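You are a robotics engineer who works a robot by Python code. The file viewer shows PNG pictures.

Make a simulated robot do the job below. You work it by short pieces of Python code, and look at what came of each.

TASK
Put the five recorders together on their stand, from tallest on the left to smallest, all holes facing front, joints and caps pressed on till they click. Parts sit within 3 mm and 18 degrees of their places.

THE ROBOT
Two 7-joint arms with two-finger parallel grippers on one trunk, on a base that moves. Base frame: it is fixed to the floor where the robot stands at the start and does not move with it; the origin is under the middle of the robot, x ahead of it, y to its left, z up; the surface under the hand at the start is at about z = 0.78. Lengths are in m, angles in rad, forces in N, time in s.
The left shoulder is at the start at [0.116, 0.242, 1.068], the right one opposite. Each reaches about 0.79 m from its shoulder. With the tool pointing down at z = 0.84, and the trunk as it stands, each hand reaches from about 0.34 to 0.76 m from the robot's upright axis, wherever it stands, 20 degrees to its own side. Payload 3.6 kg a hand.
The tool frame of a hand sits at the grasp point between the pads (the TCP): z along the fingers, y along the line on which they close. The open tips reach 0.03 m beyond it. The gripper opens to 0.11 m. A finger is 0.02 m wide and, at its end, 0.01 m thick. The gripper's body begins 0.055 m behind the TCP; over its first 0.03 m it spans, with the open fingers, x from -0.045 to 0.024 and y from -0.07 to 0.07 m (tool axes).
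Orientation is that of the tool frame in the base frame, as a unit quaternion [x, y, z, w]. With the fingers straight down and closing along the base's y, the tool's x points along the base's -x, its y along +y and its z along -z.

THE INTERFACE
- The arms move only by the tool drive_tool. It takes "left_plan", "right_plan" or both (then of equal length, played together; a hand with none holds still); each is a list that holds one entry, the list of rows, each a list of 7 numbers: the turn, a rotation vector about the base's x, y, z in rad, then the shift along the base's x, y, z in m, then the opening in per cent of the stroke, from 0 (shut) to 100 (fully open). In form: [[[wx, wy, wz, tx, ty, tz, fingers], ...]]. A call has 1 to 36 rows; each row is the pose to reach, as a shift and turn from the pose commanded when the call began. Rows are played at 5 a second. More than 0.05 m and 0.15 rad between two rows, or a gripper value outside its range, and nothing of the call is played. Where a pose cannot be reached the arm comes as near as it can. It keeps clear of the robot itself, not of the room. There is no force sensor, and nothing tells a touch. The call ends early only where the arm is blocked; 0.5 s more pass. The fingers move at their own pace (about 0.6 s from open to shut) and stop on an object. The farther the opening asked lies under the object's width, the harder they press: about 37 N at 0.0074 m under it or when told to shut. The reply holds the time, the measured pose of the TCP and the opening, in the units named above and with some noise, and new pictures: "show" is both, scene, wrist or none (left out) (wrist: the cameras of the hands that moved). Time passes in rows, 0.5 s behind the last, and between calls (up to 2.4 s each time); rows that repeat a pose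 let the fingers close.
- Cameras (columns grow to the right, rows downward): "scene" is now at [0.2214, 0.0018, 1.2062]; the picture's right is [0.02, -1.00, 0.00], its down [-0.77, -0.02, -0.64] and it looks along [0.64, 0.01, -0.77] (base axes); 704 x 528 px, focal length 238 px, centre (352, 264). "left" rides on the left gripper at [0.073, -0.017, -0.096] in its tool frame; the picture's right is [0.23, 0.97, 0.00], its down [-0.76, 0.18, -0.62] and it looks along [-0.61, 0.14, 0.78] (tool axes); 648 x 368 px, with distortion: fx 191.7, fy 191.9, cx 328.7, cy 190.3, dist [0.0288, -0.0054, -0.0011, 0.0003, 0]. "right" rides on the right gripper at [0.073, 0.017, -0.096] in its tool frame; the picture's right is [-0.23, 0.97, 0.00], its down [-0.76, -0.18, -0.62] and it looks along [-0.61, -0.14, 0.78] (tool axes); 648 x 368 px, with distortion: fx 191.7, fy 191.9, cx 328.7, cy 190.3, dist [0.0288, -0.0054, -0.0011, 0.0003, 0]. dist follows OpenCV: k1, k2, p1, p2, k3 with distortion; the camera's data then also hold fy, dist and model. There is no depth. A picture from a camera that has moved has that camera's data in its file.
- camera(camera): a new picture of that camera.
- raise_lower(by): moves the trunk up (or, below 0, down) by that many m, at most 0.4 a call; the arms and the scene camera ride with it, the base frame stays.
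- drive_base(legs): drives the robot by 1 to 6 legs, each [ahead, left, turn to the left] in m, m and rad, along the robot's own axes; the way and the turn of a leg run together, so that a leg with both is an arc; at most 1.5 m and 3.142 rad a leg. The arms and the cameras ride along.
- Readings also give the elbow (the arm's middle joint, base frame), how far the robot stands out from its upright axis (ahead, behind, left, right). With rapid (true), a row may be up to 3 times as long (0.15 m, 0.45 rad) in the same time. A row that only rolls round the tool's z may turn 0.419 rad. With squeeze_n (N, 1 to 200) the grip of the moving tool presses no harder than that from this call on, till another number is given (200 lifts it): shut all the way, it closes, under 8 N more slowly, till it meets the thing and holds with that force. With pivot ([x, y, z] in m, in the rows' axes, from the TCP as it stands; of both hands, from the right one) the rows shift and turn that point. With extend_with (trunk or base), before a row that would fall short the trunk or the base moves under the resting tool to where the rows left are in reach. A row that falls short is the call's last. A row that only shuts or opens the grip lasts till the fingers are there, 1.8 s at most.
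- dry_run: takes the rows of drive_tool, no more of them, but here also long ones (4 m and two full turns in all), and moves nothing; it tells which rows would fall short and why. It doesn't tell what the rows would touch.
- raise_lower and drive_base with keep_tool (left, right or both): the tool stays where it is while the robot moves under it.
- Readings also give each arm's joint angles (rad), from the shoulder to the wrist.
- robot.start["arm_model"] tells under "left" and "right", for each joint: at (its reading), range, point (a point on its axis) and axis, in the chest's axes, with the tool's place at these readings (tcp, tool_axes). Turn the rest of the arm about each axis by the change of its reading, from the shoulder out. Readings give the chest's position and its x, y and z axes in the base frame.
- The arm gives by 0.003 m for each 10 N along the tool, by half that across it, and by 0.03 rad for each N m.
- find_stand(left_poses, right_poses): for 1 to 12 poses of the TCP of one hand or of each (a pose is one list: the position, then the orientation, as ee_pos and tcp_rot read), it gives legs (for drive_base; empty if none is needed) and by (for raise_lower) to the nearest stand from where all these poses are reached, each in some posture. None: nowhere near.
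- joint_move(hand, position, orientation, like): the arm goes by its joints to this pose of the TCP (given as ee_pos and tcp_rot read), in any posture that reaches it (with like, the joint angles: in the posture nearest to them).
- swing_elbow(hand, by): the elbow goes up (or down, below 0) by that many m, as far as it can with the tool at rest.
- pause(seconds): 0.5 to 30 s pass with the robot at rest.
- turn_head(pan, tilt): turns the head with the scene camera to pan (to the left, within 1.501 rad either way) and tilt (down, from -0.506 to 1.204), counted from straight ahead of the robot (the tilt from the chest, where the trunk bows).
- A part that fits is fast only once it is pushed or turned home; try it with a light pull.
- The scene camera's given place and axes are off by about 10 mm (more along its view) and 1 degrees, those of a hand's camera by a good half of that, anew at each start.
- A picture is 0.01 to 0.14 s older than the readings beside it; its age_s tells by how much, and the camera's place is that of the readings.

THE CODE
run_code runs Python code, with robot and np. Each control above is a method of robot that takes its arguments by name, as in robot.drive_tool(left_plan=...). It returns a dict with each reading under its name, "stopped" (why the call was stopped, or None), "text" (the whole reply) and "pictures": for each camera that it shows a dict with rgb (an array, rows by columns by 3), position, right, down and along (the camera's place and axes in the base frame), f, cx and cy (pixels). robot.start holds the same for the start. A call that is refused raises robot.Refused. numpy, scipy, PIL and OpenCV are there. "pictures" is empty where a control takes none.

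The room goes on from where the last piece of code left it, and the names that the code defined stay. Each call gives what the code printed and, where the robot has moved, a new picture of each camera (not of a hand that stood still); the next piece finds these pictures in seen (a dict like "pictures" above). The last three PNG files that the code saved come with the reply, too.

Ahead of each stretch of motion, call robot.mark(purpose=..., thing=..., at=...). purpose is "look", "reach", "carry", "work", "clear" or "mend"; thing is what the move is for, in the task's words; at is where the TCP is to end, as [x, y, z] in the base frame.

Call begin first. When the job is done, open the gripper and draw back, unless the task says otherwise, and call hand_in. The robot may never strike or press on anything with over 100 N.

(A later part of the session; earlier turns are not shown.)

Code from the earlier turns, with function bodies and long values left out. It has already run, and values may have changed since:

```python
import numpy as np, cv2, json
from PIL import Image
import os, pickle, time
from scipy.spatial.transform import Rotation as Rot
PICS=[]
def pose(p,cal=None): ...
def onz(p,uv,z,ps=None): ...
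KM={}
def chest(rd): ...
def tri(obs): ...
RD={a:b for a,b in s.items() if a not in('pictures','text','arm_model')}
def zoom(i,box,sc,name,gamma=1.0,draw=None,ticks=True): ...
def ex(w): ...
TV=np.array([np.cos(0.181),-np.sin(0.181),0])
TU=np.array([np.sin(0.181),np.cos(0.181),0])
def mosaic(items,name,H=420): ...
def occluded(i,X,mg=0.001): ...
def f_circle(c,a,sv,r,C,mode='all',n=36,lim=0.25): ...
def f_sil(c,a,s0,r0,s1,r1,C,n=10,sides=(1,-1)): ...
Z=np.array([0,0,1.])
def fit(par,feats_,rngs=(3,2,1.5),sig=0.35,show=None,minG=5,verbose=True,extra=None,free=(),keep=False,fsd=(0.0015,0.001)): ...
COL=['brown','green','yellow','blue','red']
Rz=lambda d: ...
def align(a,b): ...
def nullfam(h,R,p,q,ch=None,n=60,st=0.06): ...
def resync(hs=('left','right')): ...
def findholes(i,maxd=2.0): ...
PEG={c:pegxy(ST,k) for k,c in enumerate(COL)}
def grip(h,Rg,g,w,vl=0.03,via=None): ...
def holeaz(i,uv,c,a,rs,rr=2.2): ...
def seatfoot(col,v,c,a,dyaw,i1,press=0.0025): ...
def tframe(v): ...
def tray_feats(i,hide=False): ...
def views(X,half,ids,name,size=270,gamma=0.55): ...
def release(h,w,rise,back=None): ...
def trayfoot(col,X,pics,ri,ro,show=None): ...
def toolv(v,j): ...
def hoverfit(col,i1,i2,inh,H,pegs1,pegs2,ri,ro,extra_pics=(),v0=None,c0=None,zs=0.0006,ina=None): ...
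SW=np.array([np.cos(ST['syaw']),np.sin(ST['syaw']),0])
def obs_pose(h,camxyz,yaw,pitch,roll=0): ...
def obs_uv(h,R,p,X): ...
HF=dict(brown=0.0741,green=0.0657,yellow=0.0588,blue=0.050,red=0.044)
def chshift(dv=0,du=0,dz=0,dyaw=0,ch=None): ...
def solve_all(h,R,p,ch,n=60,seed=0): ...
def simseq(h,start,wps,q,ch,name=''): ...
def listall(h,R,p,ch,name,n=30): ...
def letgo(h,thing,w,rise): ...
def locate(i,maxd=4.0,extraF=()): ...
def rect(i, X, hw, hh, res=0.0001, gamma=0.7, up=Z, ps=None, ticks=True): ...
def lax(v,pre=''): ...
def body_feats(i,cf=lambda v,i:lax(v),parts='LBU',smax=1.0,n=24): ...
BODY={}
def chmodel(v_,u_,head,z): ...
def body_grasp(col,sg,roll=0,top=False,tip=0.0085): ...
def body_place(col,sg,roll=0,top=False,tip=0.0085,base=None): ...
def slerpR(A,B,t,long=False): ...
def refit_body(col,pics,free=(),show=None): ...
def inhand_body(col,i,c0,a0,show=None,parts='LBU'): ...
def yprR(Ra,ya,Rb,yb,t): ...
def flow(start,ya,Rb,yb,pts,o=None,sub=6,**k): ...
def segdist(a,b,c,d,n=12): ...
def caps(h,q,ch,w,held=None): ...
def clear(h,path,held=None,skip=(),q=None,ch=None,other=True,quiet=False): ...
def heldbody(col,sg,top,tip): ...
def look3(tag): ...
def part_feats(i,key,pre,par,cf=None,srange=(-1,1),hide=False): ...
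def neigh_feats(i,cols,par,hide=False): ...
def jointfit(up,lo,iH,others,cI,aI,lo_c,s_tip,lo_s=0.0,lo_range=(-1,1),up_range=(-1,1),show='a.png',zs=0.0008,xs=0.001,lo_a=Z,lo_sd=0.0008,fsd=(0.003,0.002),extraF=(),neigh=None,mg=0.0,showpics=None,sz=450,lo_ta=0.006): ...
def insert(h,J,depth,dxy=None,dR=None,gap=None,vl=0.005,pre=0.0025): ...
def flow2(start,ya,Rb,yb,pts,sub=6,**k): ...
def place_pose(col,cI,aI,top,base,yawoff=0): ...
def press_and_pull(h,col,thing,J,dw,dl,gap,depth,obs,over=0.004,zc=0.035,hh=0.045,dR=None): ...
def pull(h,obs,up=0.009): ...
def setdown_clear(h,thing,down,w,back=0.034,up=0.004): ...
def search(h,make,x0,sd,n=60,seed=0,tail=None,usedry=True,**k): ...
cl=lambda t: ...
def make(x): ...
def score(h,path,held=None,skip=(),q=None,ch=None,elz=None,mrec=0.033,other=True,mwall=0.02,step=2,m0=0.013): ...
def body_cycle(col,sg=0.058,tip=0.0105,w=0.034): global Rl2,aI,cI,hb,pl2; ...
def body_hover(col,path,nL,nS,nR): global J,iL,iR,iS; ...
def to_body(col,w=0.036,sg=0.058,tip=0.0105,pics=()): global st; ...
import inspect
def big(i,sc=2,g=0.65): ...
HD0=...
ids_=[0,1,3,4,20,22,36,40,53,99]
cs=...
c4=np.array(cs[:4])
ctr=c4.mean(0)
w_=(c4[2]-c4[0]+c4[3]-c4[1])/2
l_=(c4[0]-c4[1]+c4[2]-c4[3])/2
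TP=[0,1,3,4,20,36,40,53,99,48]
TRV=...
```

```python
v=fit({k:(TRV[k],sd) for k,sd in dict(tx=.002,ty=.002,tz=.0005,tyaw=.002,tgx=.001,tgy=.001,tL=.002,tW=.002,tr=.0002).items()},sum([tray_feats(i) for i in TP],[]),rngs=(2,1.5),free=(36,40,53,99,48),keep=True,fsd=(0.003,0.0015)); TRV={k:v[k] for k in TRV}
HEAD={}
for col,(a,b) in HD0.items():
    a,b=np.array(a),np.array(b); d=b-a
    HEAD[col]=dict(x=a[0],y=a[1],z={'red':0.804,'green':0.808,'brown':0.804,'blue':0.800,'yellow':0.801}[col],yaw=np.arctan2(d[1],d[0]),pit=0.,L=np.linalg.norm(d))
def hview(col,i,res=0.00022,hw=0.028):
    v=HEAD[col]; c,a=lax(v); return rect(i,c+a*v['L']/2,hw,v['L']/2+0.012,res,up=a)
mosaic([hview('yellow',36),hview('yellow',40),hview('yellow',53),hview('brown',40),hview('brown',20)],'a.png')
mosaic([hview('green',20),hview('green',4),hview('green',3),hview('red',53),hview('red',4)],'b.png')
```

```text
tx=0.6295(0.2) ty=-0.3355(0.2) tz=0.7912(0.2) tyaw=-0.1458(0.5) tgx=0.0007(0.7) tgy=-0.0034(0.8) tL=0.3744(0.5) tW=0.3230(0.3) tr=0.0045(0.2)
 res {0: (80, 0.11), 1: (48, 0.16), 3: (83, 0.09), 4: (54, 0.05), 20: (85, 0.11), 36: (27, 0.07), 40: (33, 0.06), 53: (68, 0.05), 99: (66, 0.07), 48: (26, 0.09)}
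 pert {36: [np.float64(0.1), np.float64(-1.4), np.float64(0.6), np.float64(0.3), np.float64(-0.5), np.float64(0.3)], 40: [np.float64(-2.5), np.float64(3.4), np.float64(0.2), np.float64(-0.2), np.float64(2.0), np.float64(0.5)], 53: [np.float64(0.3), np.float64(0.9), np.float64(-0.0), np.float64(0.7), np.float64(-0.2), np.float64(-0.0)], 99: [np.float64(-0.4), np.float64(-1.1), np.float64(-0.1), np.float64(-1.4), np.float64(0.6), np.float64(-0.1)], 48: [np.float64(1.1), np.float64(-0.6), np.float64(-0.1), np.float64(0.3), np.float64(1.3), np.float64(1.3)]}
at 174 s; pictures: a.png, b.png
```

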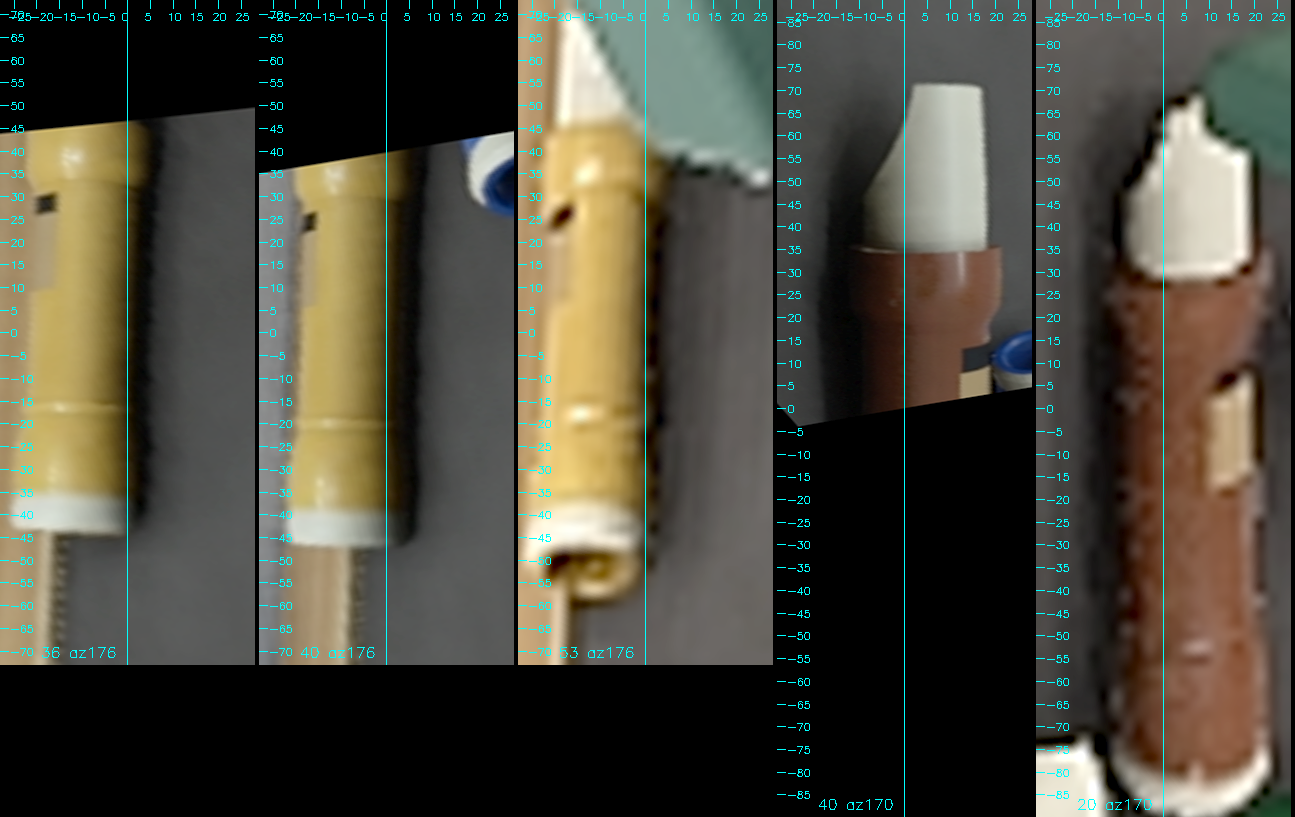

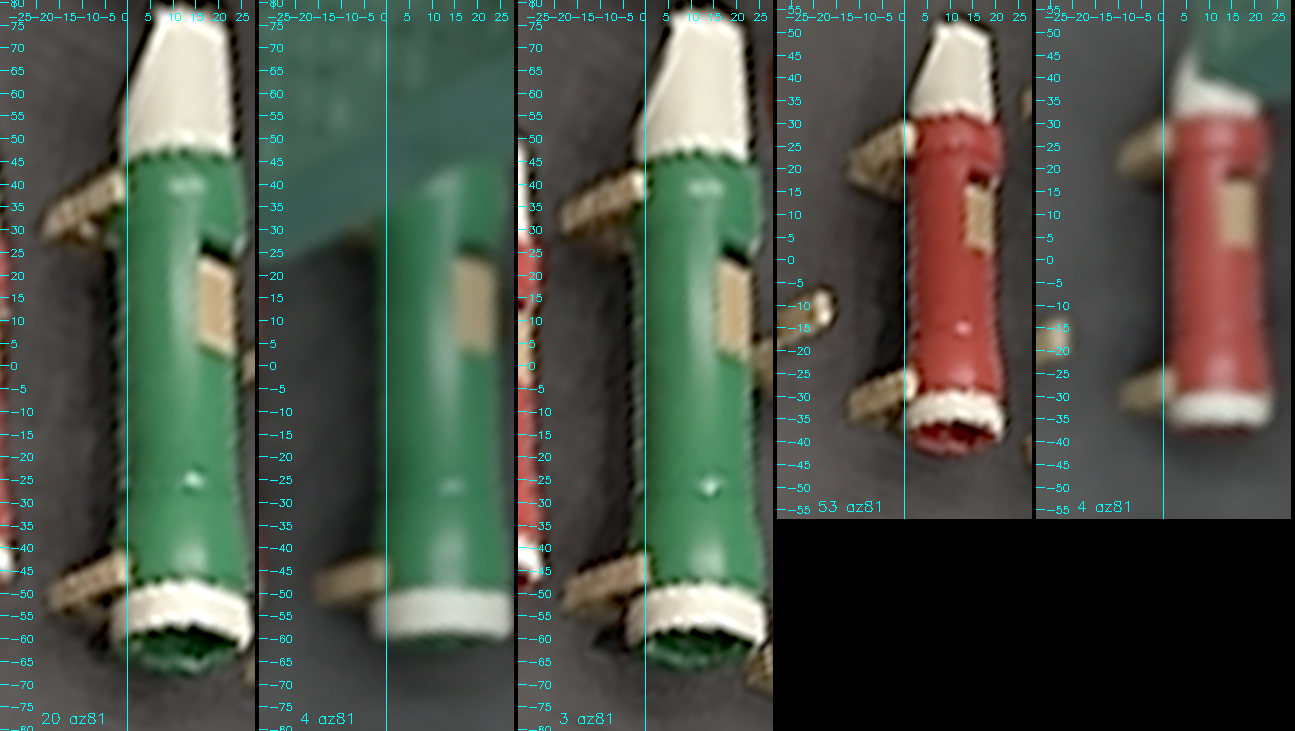

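```python
def rectpt(i,X,up,gx,gy,z):
    R,t=pose(PICS[i]); d=t-X; d=d-(d@up)*up; d/=np.linalg.norm(d); rt=np.cross(up,d); P=X+gx*0.001*rt+gy*0.001*up; return t+(P-t)*(z-t[2])/(P-t)[2]
def seth(col,i,p0,p1,z,L):
    v=HEAD[col]; c,a=lax(v); X=c+a*v['L']/2; A=rectpt(i,X,a,*p0,z); B=rectpt(i,X,a,*p1,z); d=B-A
    v.update(x=A[0],y=A[1],z=z,yaw=np.arctan2(d[1],d[0]),L=L); print(col,A,B,np.linalg.norm(d))
seth('green',20,(12,-61),(11,44),0.812,0.138); seth('red',53,(11,-37),(10.5,31),0.808,0.09); seth('yellow',36,(-13,-44),(-9,46),0.801,0.122); seth('brown',20,(6,-82),(5.5,35),0.8035,0.155)
for col,v in HEAD.items():
    k=BODY[col]['r1']/0.0126; v.update(rr=0.0146*k,rt=0.0125*k,rc=0.0143*k,rb=0.0122*k,Lc=0.765*v['L'],Lr=0.068*v['L'])
mosaic([hview('blue',20),hview('blue',3),hview('blue',4),hview('yellow',3),hview('brown',3)],'a.png')
```

```text
green [ 0.4695 -0.3752  0.812 ] [ 0.5739 -0.3908  0.812 ] 0.10551015081269352
red [ 0.479  -0.3148  0.808 ] [ 0.5467 -0.3248  0.808 ] 0.06841882368697035
yellow [ 0.8032 -0.2981  0.801 ] [ 0.79  -0.39   0.801] 0.09283437720589192
brown [ 0.6391 -0.4283  0.8035] [ 0.6598 -0.3115  0.8035] 0.11853863742384797
at 174 s; pictures: a.png
```

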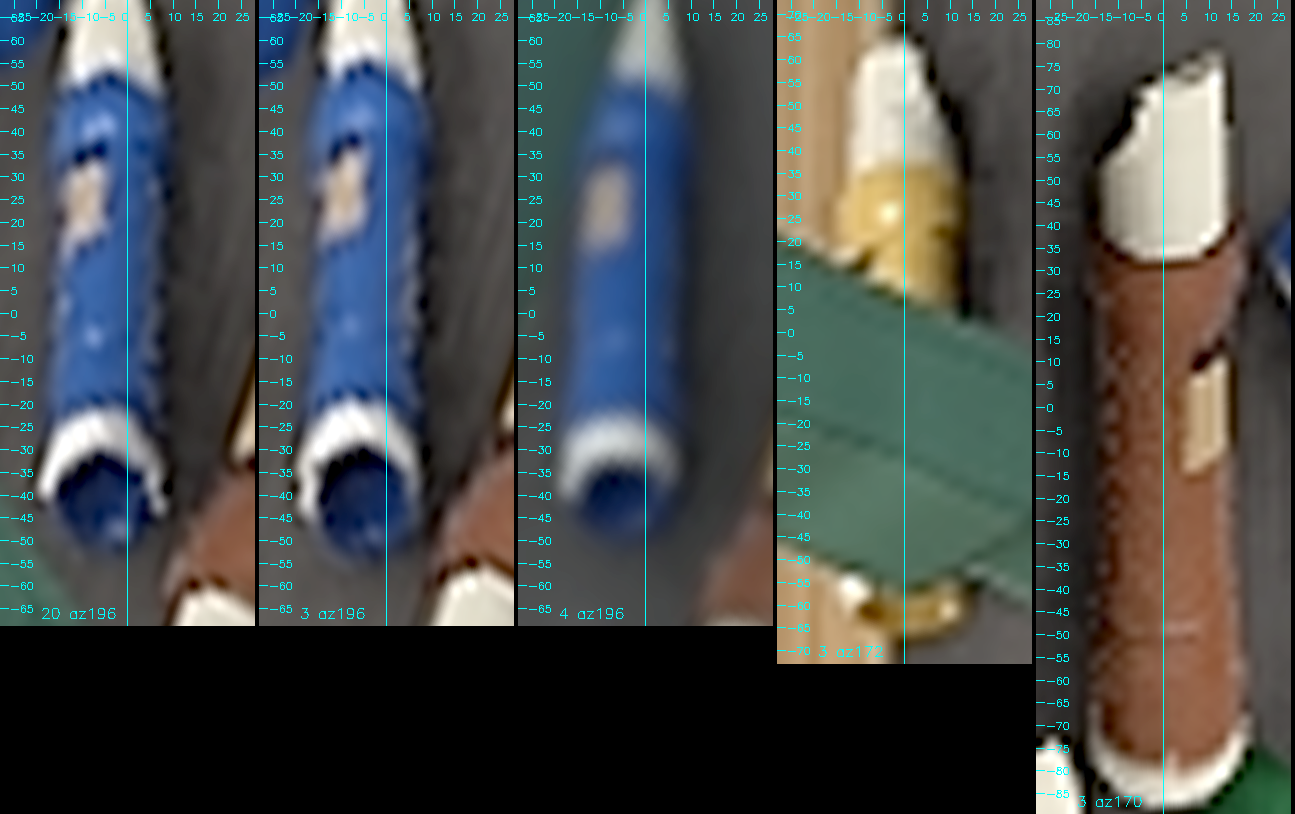

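```python
seth('blue',20,(-5.5,-41),(-3,44),0.800,0.105); HEAD['blue'].update(Lc=0.765*0.105,Lr=0.068*0.105)
def head_feats(i,cf=lambda v,i:lax(v),parts='RTC',pre='',hide=False):
    F=[]; g=lambda v,k:v[pre+k]; o={'hide':hide}
    if 'T' in parts: F.append((i,lambda v,C,i:f_sil(*cf(v,i),0.36*g(v,'Lc'),g(v,'rt'),0.76*g(v,'Lc'),g(v,'rt'),C,16),dict(o)))
    if 'R' in parts:
        F.append((i,lambda v,C,i:f_sil(*cf(v,i),0.3*g(v,'Lr'),g(v,'rr'),0.8*g(v,'Lr'),g(v,'rr'),C,4),dict(o,rs=0.8)))
        F.append((i,lambda v,C,i:f_circle(*cf(v,i),g(v,'Lr'),g(v,'rr')-0.0002,C,'near',20,0.45),dict(o,rs=0.8)))
        F.append((i,lambda v,C,i:f_circle(*cf(v,i),0.0,g(v,'rr')-0.0006,C,'near',20,0.45),dict(o,rs=0.8)))
    if 'C' in parts:
        F.append((i,lambda v,C,i:f_sil(*cf(v,i),0.9*g(v,'Lc'),g(v,'rc'),0.98*g(v,'Lc'),g(v,'rc'),C,4),dict(o,rs=0.8)))
        F.append((i,lambda v,C,i:f_sil(*cf(v,i),1.03*g(v,'Lc'),g(v,'rb'),1.08*g(v,'Lc'),g(v,'rb'),C,3),dict(o,rs=0.8)))
        def cc(v,C,i):
            c,a=cf(v,i); return f_circle(c,a,g(v,'Lc'),g(v,'rb') if (C-c)@a>g(v,'Lc') else g(v,'rc'),C,'near',20,0.5)
        F.append((i,cc,dict(o,rs=0.8)))
    return F
def refit_head(col,pics,free=(),show=None,rngs=(3,2,1.5),sp=0.002,ss=0.0004,extraF=(),extraP={},sz=None,**k):
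    v=HEAD[col]; par={k:(v[k],sp if k in'xy' else (sz or sp) if k=='z' else 0.015 if k in('yaw','pit') else ss*3 if k=='Lc' else ss) for k in('x','y','z','yaw','pit','rr','rt','rc','rb','Lc','Lr')}; par.update(extraP)
    r=fit(par,sum([head_feats(i) for i in pics],[])+list(extraF),free=free,keep=True,show=show,rngs=rngs,**k); v.update({k:r[k] for k in('x','y','z','yaw','pit','rr','rt','rc','rb','Lc','Lr')}); return r
HP={'green':[0,1,3,4,20,53,99],'red':[0,1,3,4,20,53,99],'brown':[0,1,3,4,20,36,40,48,99],'blue':[0,3,4,20,36,40,48,99],'yellow':[3,20,36,40,48,53,99]}
out=[]
for col in COL:
    print(col); refit_head(col,HP[col],rngs=(2,1.5,1.2),sp=0.003,show=('t.png',330,[20,40 if col in('brown','yellow','blue') else 4])); out.append(np.array(Image.open('t.png')))
W=max(o.shape[1] for o in out); Image.fromarray(np.vstack([np.pad(o,((0,4),(0,W-o.shape[1]),(0,0))) for o in out])).save('a.png')
```

```text
blue [ 0.7097 -0.3516  0.8   ] [ 0.7304 -0.4328  0.8   ] 0.08380694833060112
brown
x=0.6405(0.5) y=-0.4259(0.5) z=0.8037(0.6) yaw=1.4149(5.5) pit=0.0126(5.2) rr=0.0161(0.3) rt=0.0137(0.1) rc=0.0160(0.2) rb=0.0132(0.1) Lc=0.1176(0.5) Lr=0.0090(0.2)
 res {0: (61, 0.23), 1: (62, 0.18), 3: (78, 0.23), 4: (44, 0.22), 20: (82, 0.19), 36: (6, 0.45), 40: (7, 0.1), 48: (8, 0.44), 99: (68, 0.31)}
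green
x=0.4685(0.2) y=-0.3766(0.3) z=0.8099(0.3) yaw=-0.1538(5.0) pit=-0.0068(5.4) rr=0.0151(0.1) rt=0.0130(0.1) rc=0.0150(0.2) rb=0.0125(0.2) Lc=0.1041(0.5) Lr=0.0089(0.1)
 res {0: (82, 0.12), 1: (58, 0.18), 3: (83, 0.12), 4: (62, 0.11), 20: (83, 0.15), 53: (45, 0.13), 99: (79, 0.16)}
yellow
x=0.8022(0.5) y=-0.2982(0.2) z=0.8033(0.3) yaw=-1.7337(8.7) pit=0.0136(5.8) rr=0.0121(0.2) rt=0.0098(0.1) rc=0.0123(0.2) rb=0.0109(0.3) Lc=0.0886(0.6) Lr=0.0082(0.1)
 res {3: (42, 0.36), 20: (28, 0.33), 36: (60, 0.18), 40: (27, 0.32), 48: (34, 0.23), 53: (82, 0.18), 99: (0, None)}
blue
x=0.7105(0.4) y=-0.3520(0.3) z=0.7995(0.3) yaw=-1.3190(6.6) pit=0.0044(8.2) rr=0.0117(0.1) rt=0.0105(0.2) rc=0.0115(0.3) rb=0.0102(0.3) Lc=0.0800(0.8) Lr=0.0076(0.2)
 res {0: (76, 0.14), 3: (83, 0.24), 4: (47, 0.25), 20: (84, 0.22), 36: (12, 0.19), 40: (6, 0.36), 48: (7, 0.36), 99: (67, 0.15)}
red
x=0.4778(0.2) y=-0.3162(0.3) z=0.8059(0.4) yaw=-0.1446(5.9) pit=0.0038(7.8) rr=0.0105(0.2) rt=0.0094(0.1) rc=0.0103(0.2) rb=0.0086(0.2) Lc=0.0725(0.5) Lr=0.0058(0.1)
 res {0: (81, 0.16), 1: (74, 0.18), 3: (74, 0.13), 4: (66, 0.11), 20: (79, 0.2), 53: (76, 0.19), 99: (78, 0.2)}
at 174 s; pictures: t.png, a.png
```

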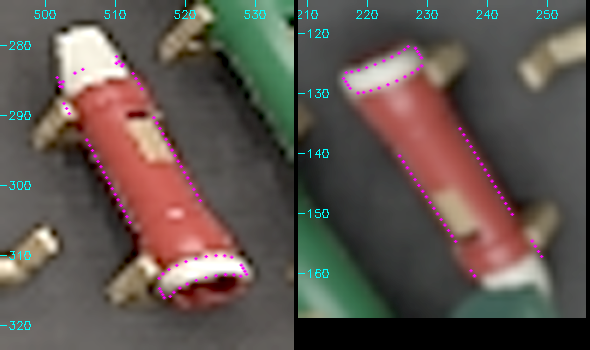

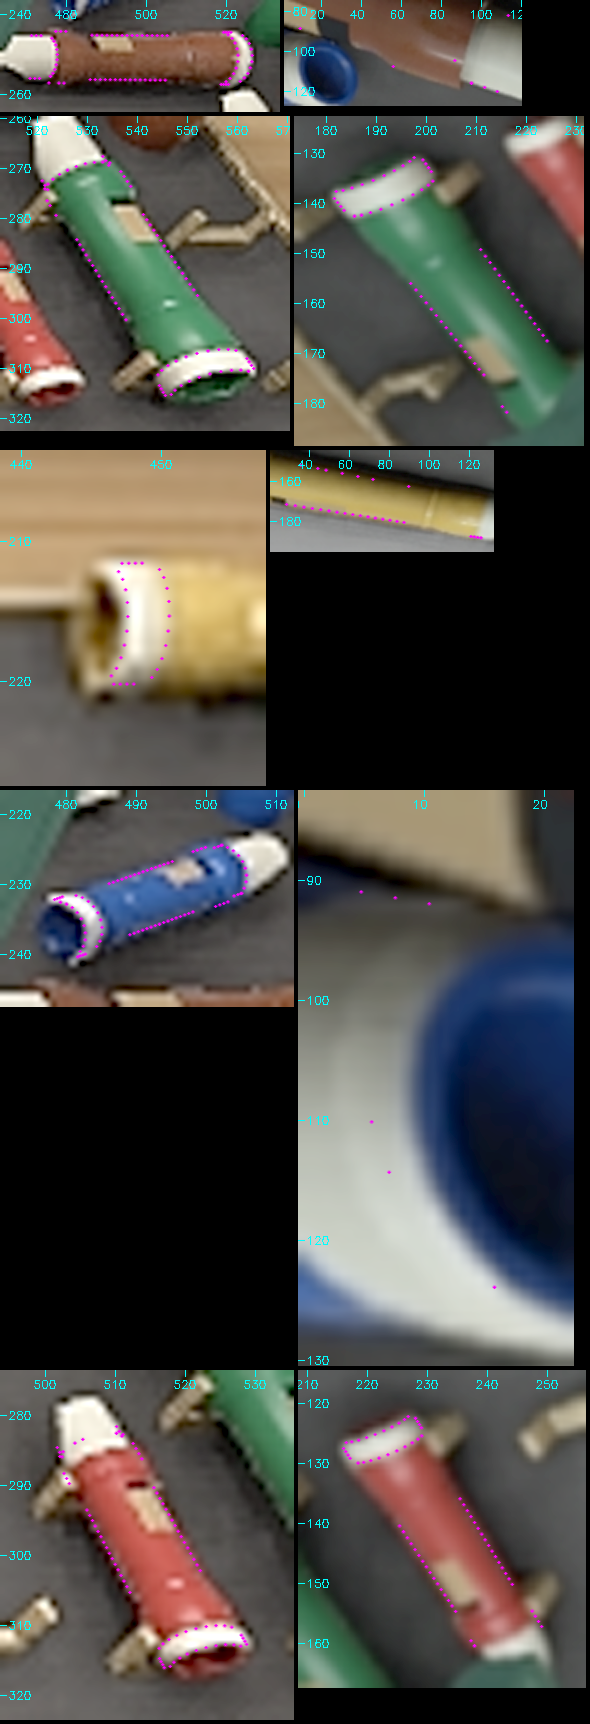

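```python
HEAD['red'].update(Lc=0.0685,rt=0.009,rr=0.0107,rc=0.0105); HEAD['yellow'].update(Lc=0.0915,rt=0.0113,rr=0.0133,rc=0.0132,rb=0.0112,z=0.8013,pit=0.); 
for col in('red','yellow'): refit_head(col,HP[col],rngs=(1.2,1.0),sp=0.001,ss=0.00015,sz=0.0005)
FZ=0.7877
CAP={}
for col,uv in dict(red=(423,219.5),yellow=(442.5,274),blue=(509,211.5),green=(536,235),brown=(548.5,252)).items():
    k=BODY[col]['r1']/0.0137; H=0.04*HEAD[col]['Lc']/0.1176; X=onz(PICS[20],np.array(uv,float),FZ+H); CAP[col]=dict(x=X[0],y=X[1],z=FZ,H=H,r=0.016*k); print(col,X)
out=[]
for col in COL:
    v=CAP[col]; X=np.array([v['x'],v['y'],FZ+v['H']/2]); row=[]
    for i in dict(brown=[0,3,20,53,1],green=[0,20,99,1,22],yellow=[20,53,36,40,4],blue=[0,3,20,22,99],red=[20,53,36,40,99])[col]:
        row.append(rect(i,X,0.027,0.032,0.00022))
    out.append(np.hstack(row))
Image.fromarray(np.vstack(out)).save('a.png')
```

```text
x=0.4775(0.2) y=-0.3161(0.2) z=0.8059(0.3) yaw=-0.1542(5.3) pit=-0.0083(6.5) rr=0.0107(0.1) rt=0.0093(0.1) rc=0.0106(0.1) rb=0.0087(0.1) Lc=0.0676(0.3) Lr=0.0058(0.1)
 res {0: (82, 0.17), 1: (78, 0.22), 3: (79, 0.14), 4: (74, 0.12), 20: (82, 0.19), 53: (82, 0.16), 99: (82, 0.2)}
x=0.8031(0.4) y=-0.2984(0.2) z=0.8015(0.2) yaw=-1.7396(8.0) pit=0.0134(5.1) rr=0.0132(0.1) rt=0.0112(0.1) rc=0.0132(0.1) rb=0.0112(0.1) Lc=0.0915(0.4) Lr=0.0081(0.1)
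 res {3: (36, 0.38), 20: (24, 0.22), 36: (46, 0.19), 40: (20, 0.45), 48: (22, 0.13), 53: (69, 0.2), 99: (0, None)}
red [ 0.7886 -0.2222  0.8107]
yellow [ 0.5928 -0.1922  0.8188]
blue [ 0.7795 -0.4742  0.8149]
green [ 0.6708 -0.4744  0.8231]
brown [ 0.6091 -0.4585  0.8277]
at 174 s; pictures: a.png
```

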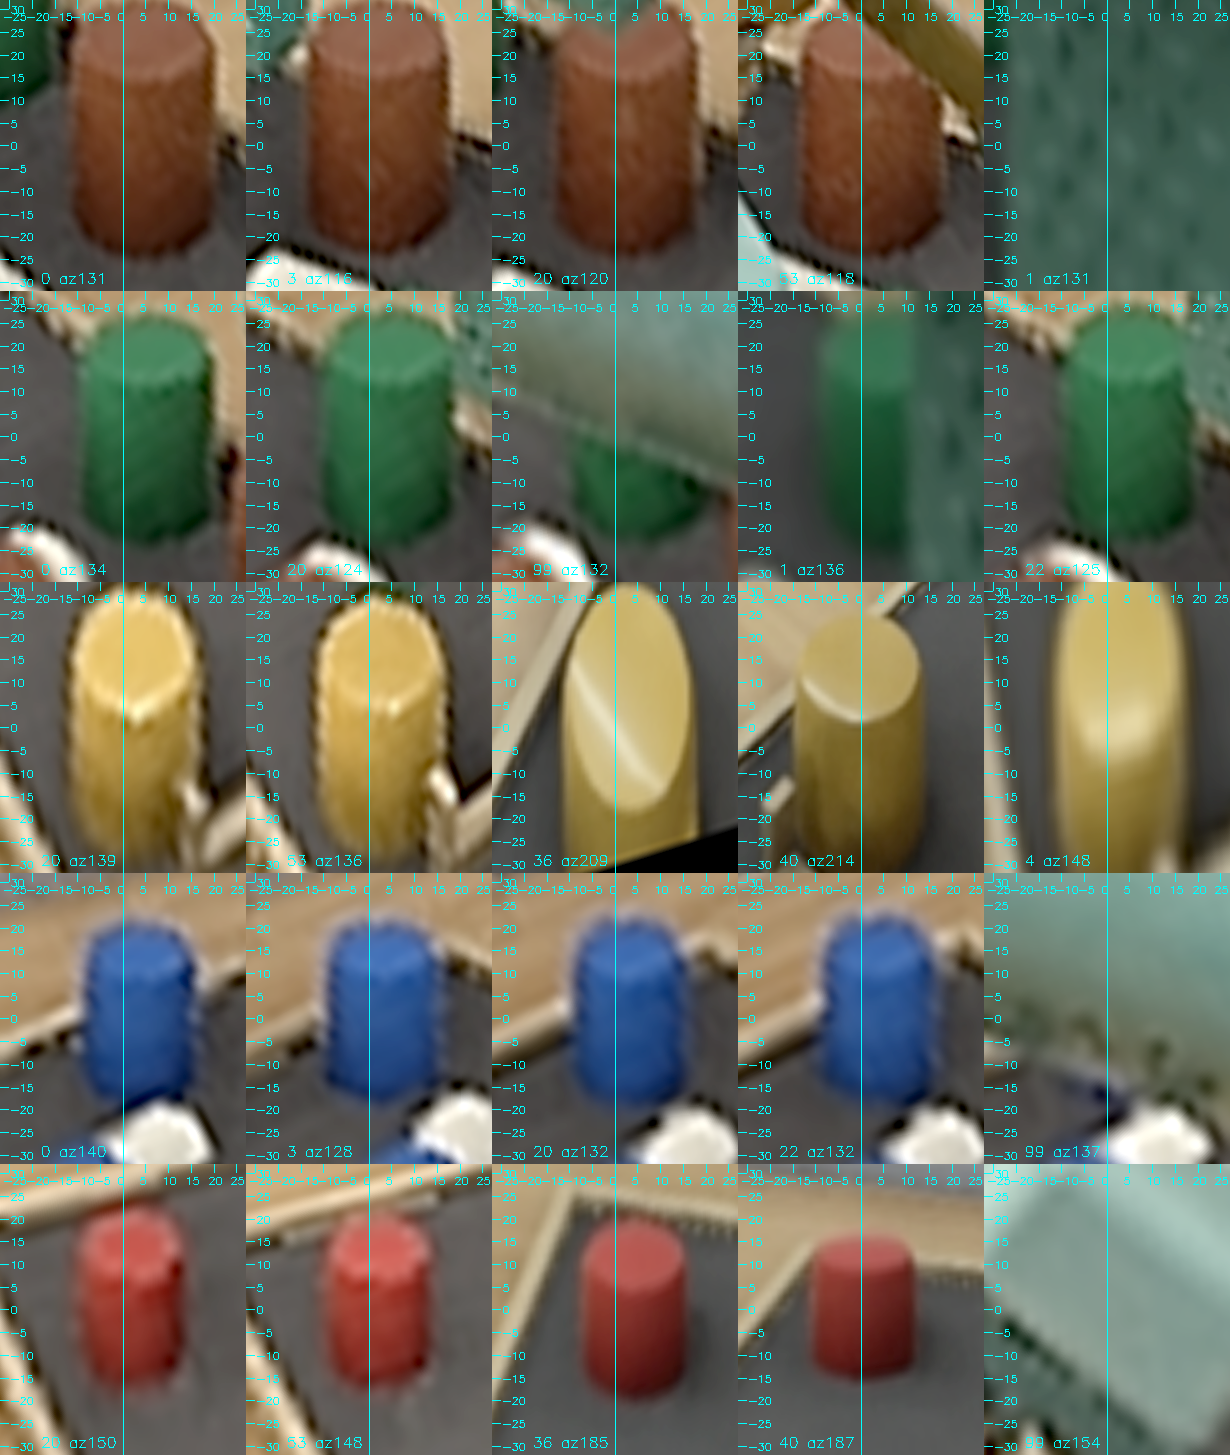

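```python
def capax(v,pre=''):
    a=np.array([v.get(pre+'ax',0),v.get(pre+'ay',0),1.0]); return np.array([v[pre+'x'],v[pre+'y'],v[pre+'z']]),a/np.linalg.norm(a)
def cap_feats(i,cf=None,pre='',top=True,bottom=True,hide=False):
    cf=cf or (lambda v,i:capax(v,pre)); g=lambda v,k:v[pre+k]; o={'hide':hide}
    F=[(i,lambda v,C,i:f_sil(*cf(v,i),0.08*g(v,'H'),g(v,'r'),0.9*g(v,'H'),g(v,'r'),C,12),dict(o))]
    def tp(v,C,i):
        c,a=cf(v,i); return f_circle(c,a,g(v,'H'),g(v,'r')-0.0004,C,'far' if (C-c)@a>g(v,'H') else 'near',24,0.35)
    def bt(v,C,i):
        c,a=cf(v,i); return f_circle(c,a,0.,g(v,'r')-0.0001,C,'near' if (C-c)@a>0 else 'far',20,0.45)
    if top: F.append((i,tp,dict(o)))
    if bottom: F.append((i,bt,dict(o,wt=0.6)))
    return F
def refit_cap(col,pics,free=(),show=None,rngs=(3,2,1.5),sp=0.003,ss=0.0005,extraF=(),extraP={},sH=0.0015,**k):
    v=CAP[col]; par=dict(x=(v['x'],sp),y=(v['y'],sp),z=(FZ,0.0004),H=(v['H'],sH),r=(v['r'],ss)); par.update(extraP)
    r=fit(par,sum([cap_feats(i) for i in pics],[])+list(extraF),free=free,keep=True,show=show,rngs=rngs,**k); v.update({k:r[k] for k in 'xyzHr'}); return r
CP=dict(brown=[0,3,20,53,22],green=[0,20,22,3],yellow=[0,3,20,53,36,4,1,99],blue=[0,3,20,22],red=[0,3,20,53,36])
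out=[]
for col,(dx,dy) in dict(brown=(.003,-.001),green=(.004,0),yellow=(.001,-.001),blue=(.003,0),red=(.002,-.001)).items():
    CAP[col]['x']+=dx; CAP[col]['y']+=dy; CAP[col]['H']+=0.002
    print(col); refit_cap(col,CP[col],rngs=(2,1.5,1.2),show=('t.png',200,[0,20])); out.append(np.array(Image.open('t.png')))
mosaic(out[:3],'a.png'); mosaic(out[3:],'b.png')
for col in COL:
    c,a=lax(HEAD[col]); X=np.array([CAP[col]['x'],CAP[col]['y'],0]); print(col,'head v,u',round(c@TV,3),round(c@TU,3),'dir',round(np.degrees(HEAD[col]['yaw']),1),'cap v,u',round(X@TV,3),round(X@TU,3),'peg',round(PEG[col]@TV,3),round(PEG[col]@TU,3))
```

```text
brown
x=0.6078(0.6) y=-0.4615(1.0) z=0.7875(0.4) H=0.0423(0.7) r=0.0161(0.1)
 res {0: (29, 0.42), 3: (39, 0.18), 20: (30, 0.4), 53: (0, None), 22: (20, 0.3)}
green
x=0.6723(0.6) y=-0.4758(0.8) z=0.7876(0.4) H=0.0368(0.6) r=0.0145(0.3)
 res {0: (26, 0.48), 20: (28, 0.3), 22: (28, 0.36), 3: (31, 0.44)}
yellow
x=0.5923(0.1) y=-0.1952(0.1) z=0.7877(0.3) H=0.0300(0.4) r=0.0135(0.1)
 res {0: (45, 0.15), 3: (45, 0.26), 20: (46, 0.14), 53: (39, 0.18), 36: (24, 0.26), 4: (44, 0.13), 1: (42, 0.14), 99: (46, 0.12)}
blue
x=0.7801(0.7) y=-0.4774(0.8) z=0.7877(0.4) H=0.0282(0.6) r=0.0108(0.2)
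 res {0: (44, 0.31), 3: (38, 0.09), 20: (43, 0.22), 22: (39, 0.26)}
red
x=0.7917(0.4) y=-0.2244(0.2) z=0.7875(0.3) H=0.0270(0.5) r=0.0099(0.2)
 res {0: (46, 0.31), 3: (45, 0.44), 20: (46, 0.33), 53: (45, 0.28), 36: (30, 0.27)}
brown head v,u 0.707 -0.304 dir 81.1 cap v,u 0.681 -0.345 peg 0.501 0.299
green head v,u 0.529 -0.286 dir -8.8 cap v,u 0.747 -0.347 peg 0.492 0.232
yellow head v,u 0.844 -0.149 dir -99.7 cap v,u 0.618 -0.085 peg 0.483 0.164
blue head v,u 0.762 -0.218 dir -75.6 cap v,u 0.853 -0.329 peg 0.474 0.097
red head v,u 0.527 -0.225 dir -8.8 cap v,u 0.819 -0.078 peg 0.465 0.029
at 174 s; pictures: t.png, a.png, b.png
```

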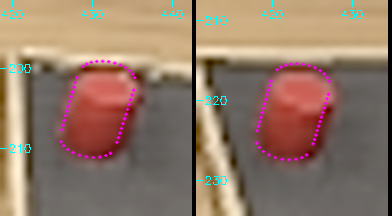

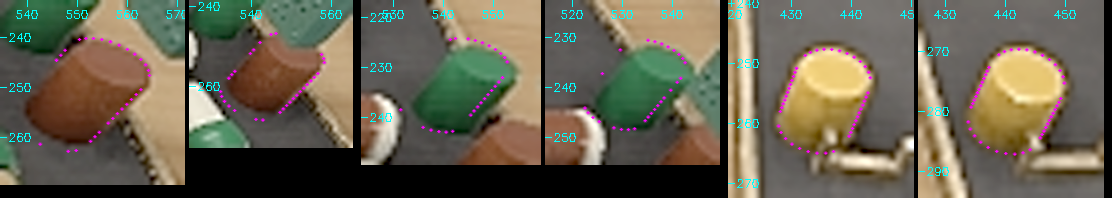

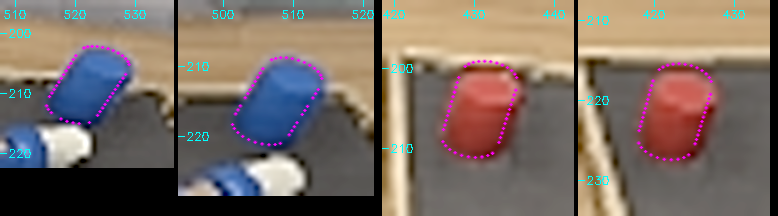

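```python
for col,L in dict(brown=.155,green=.137,yellow=.121,blue=.105,red=.089).items(): HEAD[col]['L']=L
SG=dict(brown=.050,green=.046,yellow=.042,blue=.038,red=.034); TIP=dict(brown=.0105,green=.0105,yellow=.007,blue=.0075,red=.0095)
ZS={c:PEG[c][2]+HF[c]+BODY[c]['L'] for c in COL}
def head_grasp(col,roll=0,lean=0,sg=None,tip=None):
    v=HEAD[col]; c,a=lax(v); up=Z-(Z@a)*a; up/=np.linalg.norm(up); lf=np.cross(up,a); sg=SG[col] if sg is None else sg; tip=TIP[col] if tip is None else tip
    zt=-(np.cos(np.radians(roll))*up+np.sin(np.radians(roll))*lf); xt=-a
    R=np.array([xt,np.cross(zt,xt),zt]).T; R=R@ex(np.array([0,np.radians(lean),0])); return R,c+a*sg-R[:,2]*(0.03-tip)
def head_place(col,Rg,pg,yawoff=0):
    v=HEAD[col]; c,a=lax(v); up=Z-(Z@a)*a; up/=np.linalg.norm(up); A=np.array([a,up,np.cross(a,up)]).T
    fr=Rz(yawoff)@(-SW); B=np.array([Z,fr,np.cross(Z,fr)]).T; D=B@A.T; T=PEG[col].copy(); T[2]=ZS[col]; return D@Rg,T+D@(pg-c)
def P7(R,p): return [float(x) for x in np.r_[p,Rot.from_matrix(R).as_quat()]]
print(robot.start['stands out'] if 'stands out' in robot.start else '')
for col in COL:
    Rg,pg=head_grasp(col); Rp,pp=head_place(col,Rg,pg); print(col,np.round(pg,3),np.round(pp,3))
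    for nm,ps in(('pick',[(Rg,pg)]),('place',[(Rp,pp)]),('both',[(Rg,pg),(Rp,pp)])):
        r=robot.find_stand(right_poses=[P7(*a) for a in ps]); print('   ',nm,r['text'][:200].replace('\n',' '))
```

```text
[0.494, 0.27, 0.503, 0.527]
brown [ 0.648 -0.377  0.824] [0.528 0.21  1.12 ]
    pick legs: [[0.075, -0.075, 0.0], [0.0, 0.0, 0.262]] by: -0.1
    place legs: [[0.0, 0.075, 0.0]] by: 0.0
    both legs: [[0.075, 0.0, 0.0], [0.0, 0.0, 0.524]] by: -0.1
green [ 0.514 -0.384  0.829] [0.507 0.146 1.085]
    pick legs: [] by: -0.2
    place legs: [] by: 0.0
    both legs: [[0.075, 0.0, 0.0]] by: 0.0
yellow [ 0.796 -0.34   0.825] [0.483 0.082 1.054]
    pick legs: [[0.075, -0.15, 0.0], [0.0, 0.0, 0.524]] by: -0.2
    place legs: [] by: 0.0
    both legs: [[0.075, -0.3, 0.0], [0.0, 0.0, 1.047]] by: -0.2
blue [ 0.72  -0.389  0.822] [0.462 0.017 1.02 ]
    pick legs: [[0.075, -0.15, 0.0], [0.0, 0.0, 0.524]] by: -0.2
    place legs: [] by: 0.0
    both legs: [[0.075, -0.225, 0.0], [0.0, 0.0, 0.524]] by: -0.1
red [ 0.511 -0.321  0.826] [ 0.443 -0.049  0.99 ]
    pick legs: [] by: -0.1
    place legs: [] by: 0.0
    both legs: [[0.0, 0.0, 0.262]] by: 0.0
at 174 s; pictures: scene
```

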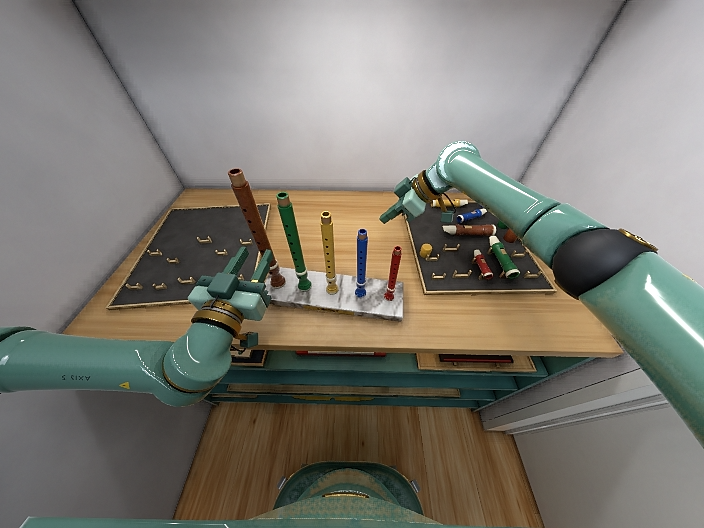

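```python
mosaic([zoom(99,(190,340,520,528),4,None,0.6)],'a.png'); mosaic([zoom(53,(150,380,560,528),3,None,0.6)],'b.png')
print(PICS[53]['rd']['robot x, y, heading'],PICS[53]['rd']['chest position'],PICS[20]['rd']['robot x, y, heading'],PICS[3]['rd']['robot x, y, heading'])
b=np.array(RD['robot x, y, heading'][:2]+[0])
for z in(0.1,0.2,0.3):
    P=onz(PICS[99],np.array([[350,463],[310,463],[285,480],[275,505],[390,464],[412,480],[424,510.]]),z)-b; print(z,np.round(P@TV,3),np.round(P@TU,3))
P=onz(PICS[99],np.array([[350,405],[230,404],[470,408.]]),0.0); print('floor line',P@TV,P@TU)
```

```text
[0.1053, 0.1028, -0.177] [0.2168, 0.0825, 1.0331] [0.1053, 0.1027, -0.175] [0.1115, 0.1508, -0.179]
0.1 [0.195 0.193 0.144 0.079 0.195 0.152 0.075] [-0.008  0.143  0.229  0.25  -0.16  -0.237 -0.267]
0.2 [0.194 0.192 0.147 0.087 0.194 0.154 0.084] [-0.008  0.13   0.208  0.228 -0.147 -0.217 -0.245]
0.3 [0.193 0.191 0.15  0.096 0.193 0.156 0.093] [-0.008  0.117  0.188  0.206 -0.134 -0.198 -0.223]
floor line [0.3806 0.3744 0.3786] [ 0.1189  0.6817 -0.4411]
at 174 s; pictures: a.png, b.png
```

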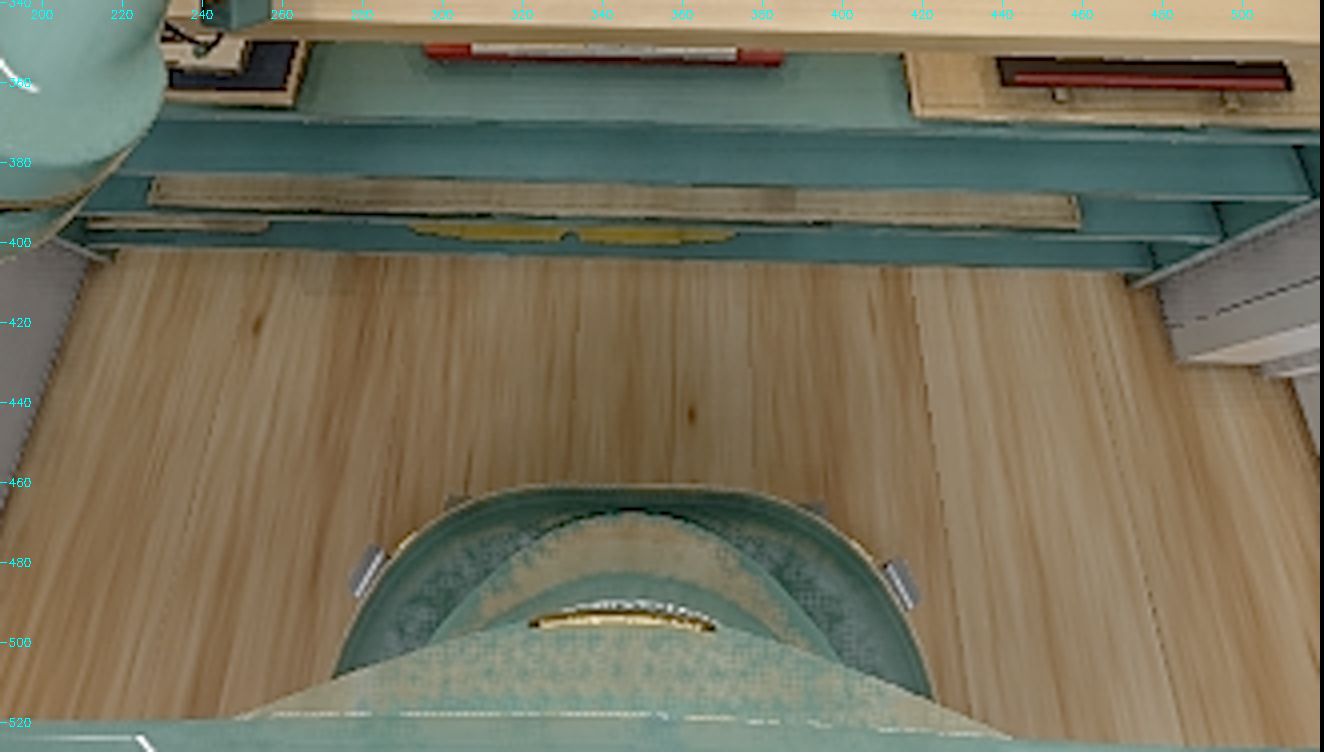

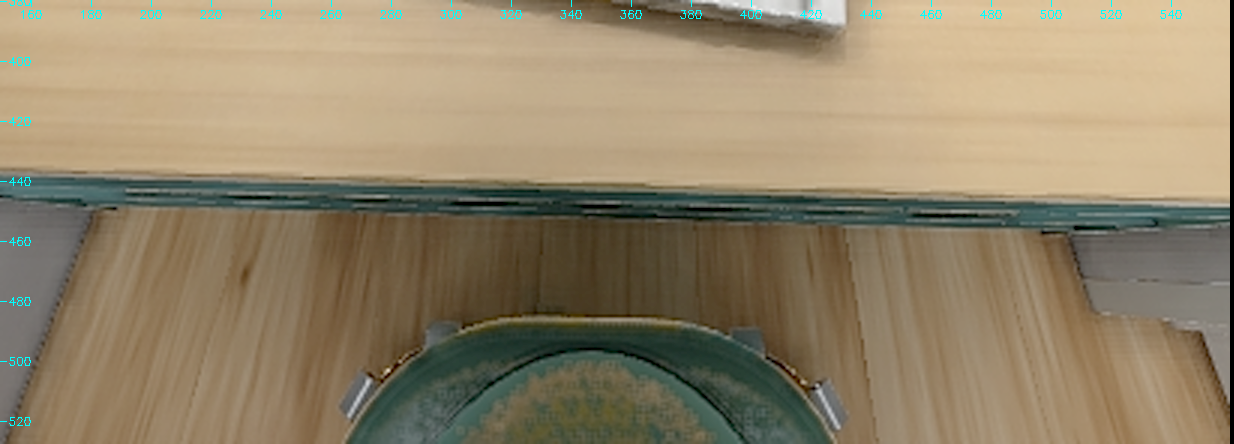

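```python
print(KM['right']['rng'].T)
TH=np.degrees(np.arctan2(TV[1],TV[0])); print(TH)
print(chest(RD),chmodel(-0.025,0.1228,np.degrees(-0.183),1.1426))
print([(p['rd']['chest position'],np.round(np.degrees(np.arcsin(-p['rd']['chest axes'][0][2])),1),p['rd']['robot x, y, heading']) for p in (PICS[3],PICS[20],PICS[53],PICS[56])])
def tocur(R,p,ch):
    c=chest(RD); D=c[0]@ch[0].T; return D@R,c[1]+D@(p-ch[1])
def oracle(h,poses,ch):
    r=robot.find_stand(**{h+'_poses':[P7(*tocur(R,p,ch)) for R,p in poses]}); return r.get('legs')==[] and r.get('by')==0
def bestq(h,R,p,ch,n=8):
    S=[a for a in solve_all(h,R,p,ch,n)]
    return S
t0=time.time()
for (v_,u_,hd) in [(0.10,0.05,0),(0.10,0.05,12),(0.10,0.05,22),(0.06,0.05,22)]:
    print('stance',v_,u_,hd)
    for z in(0.98,1.06,1.14,1.22,1.30):
        ch=chmodel(v_,u_,TH+hd,z); s=''
        for col in COL:
            Rg,pg=head_grasp(col); S=bestq('right',Rg,pg,ch,4); s+=' %s:%s'%(col[:2],'%.2f'%max(a[0][3] for a in S) if S else ' -- ')
        s+='  | place '
        for col in COL:
            Rg,pg=head_grasp(col); Rp,pp=head_place(col,Rg,pg); s+=' %s:%d'%(col[:2],oracle('right',[(Rp,pp)],ch))
        print('  z',z,s,'%.0fs'%(time.time()-t0))
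```

```text
[[-1.1519 -0.4014 -2.5656  0.0349 -2.8623 -2.8623 -3.002 ]
 [ 2.9671  2.5656  2.5656  2.5133  2.8623  2.8623  3.002 ]]
-10.3705360918679
(array([[ 0.9658,  0.1797,  0.1869],
       [-0.1765,  0.9837, -0.0341],
       [-0.19  , -0.    ,  0.9818]]), array([0.063 , 0.1118, 1.1426])) (array([[ 0.9668,  0.182 ,  0.1796],
       [-0.1789,  0.9833, -0.0332],
       [-0.1826,  0.    ,  0.9832]]), array([0.0613, 0.1135, 1.1426]))
[([0.2076, 0.1349, 1.0713], np.float64(15.6), [0.1115, 0.1508, -0.179]), ([0.188, 0.0876, 1.0958], np.float64(14.0), [0.1053, 0.1027, -0.175]), ([0.2168, 0.0825, 1.0331], np.float64(18.5), [0.1053, 0.1028, -0.177]), ([0.0629, 0.1103, 1.1427], np.float64(11.0), [-0.002, 0.1253, -0.183])]
stance 0.1 0.05 0
  z 0.98  br: --  gr: --  ye:0.58 bl:1.20 re:2.25  | place  br:0 gr:0 ye:0 bl:0 re:0 2s
  z 1.06  br: --  gr:2.02 ye: --  bl:0.93 re:2.12  | place  br:0 gr:0 ye:0 bl:0 re:0 4s
  z 1.14  br:1.13 gr: --  ye: --  bl: --  re:1.90  | place  br:0 gr:0 ye:0 bl:0 re:0 7s
  z 1.22  br:0.49 gr:1.49 ye: --  bl: --  re: --   | place  br:0 gr:0 ye:0 bl:0 re:0 9s
  z 1.3  br: --  gr:1.08 ye: --  bl: --  re:1.21  | place  br:0 gr:0 ye:0 bl:0 re:1 12s
stance 0.1 0.05 12
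  z 0.98  br: --  gr:2.27 ye:1.07 bl:1.45 re:2.39  | place  br:0 gr:0 ye:0 bl:0 re:0 14s
  z 1.06  br: --  gr:2.16 ye:0.77 bl:1.26 re:2.28  | place  br:0 gr:0 ye:0 bl:0 re:0 17s
  z 1.14  br:1.41 gr:1.97 ye: --  bl:0.91 re:2.08  | place  br:0 gr:0 ye:0 bl:0 re:0 19s
  z 1.22  br:1.02 gr: --  ye: --  bl: --  re:1.80  | place  br:0 gr:0 ye:0 bl:0 re:0 21s
  z 1.3  br: --  gr: --  ye: --  bl: --  re:1.46  | place  br:0 gr:0 ye:0 bl:1 re:1 24s
stance 0.1 0.05 22
  z 0.98  br: --  gr:2.30 ye:1.27 bl:1.57 re: --   | place  br:0 gr:0 ye:0 bl:0 re:0 26s
  z 1.06  br: --  gr:2.23 ye:1.06 bl:1.42 re:2.37  | place  br:0 gr:0 ye:0 bl:0 re:0 28s
  z 1.14  br:1.56 gr: --  ye:0.62 bl:1.15 re: --   | place  br:0 gr:0 ye:0 bl:0 re:0 30s
  z 1.22  br:1.24 gr:1.82 ye: --  bl:0.64 re: --   | place  br:0 gr:1 ye:0 bl:0 re:0 33s
  z 1.3  br:0.74 gr: --  ye: --  bl: --  re:1.61  | place  br:0 gr:0 ye:0 bl:1 re:1 35s
stance 0.06 0.05 22
  z 0.98  br: --  gr:2.17 ye:0.98 bl:1.35 re:2.32  | place  br:0 gr:0 ye:0 bl:0 re:0 37s
  z 1.06  br: --  gr:2.09 ye:0.66 bl:1.18 re:2.23  | place  br:0 gr:0 ye:0 bl:0 re:0 40s
  z 1.14  br:1.35 gr:1.92 ye: --  bl:0.83 re:2.04  | place  br:0 gr:1 ye:1 bl:0 re:0 42s
  z 1.22  br:0.97 gr: --  ye: --  bl: --  re:1.78  | place  br:0 gr:1 ye:1 bl:0 re:0 44s
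  z 1.3  br: --  gr:1.33 ye: --  bl: --  re: --   | place  br:0 gr:0 ye:0 bl:1 re:1 47s
at 174 s; pictures: scene
```

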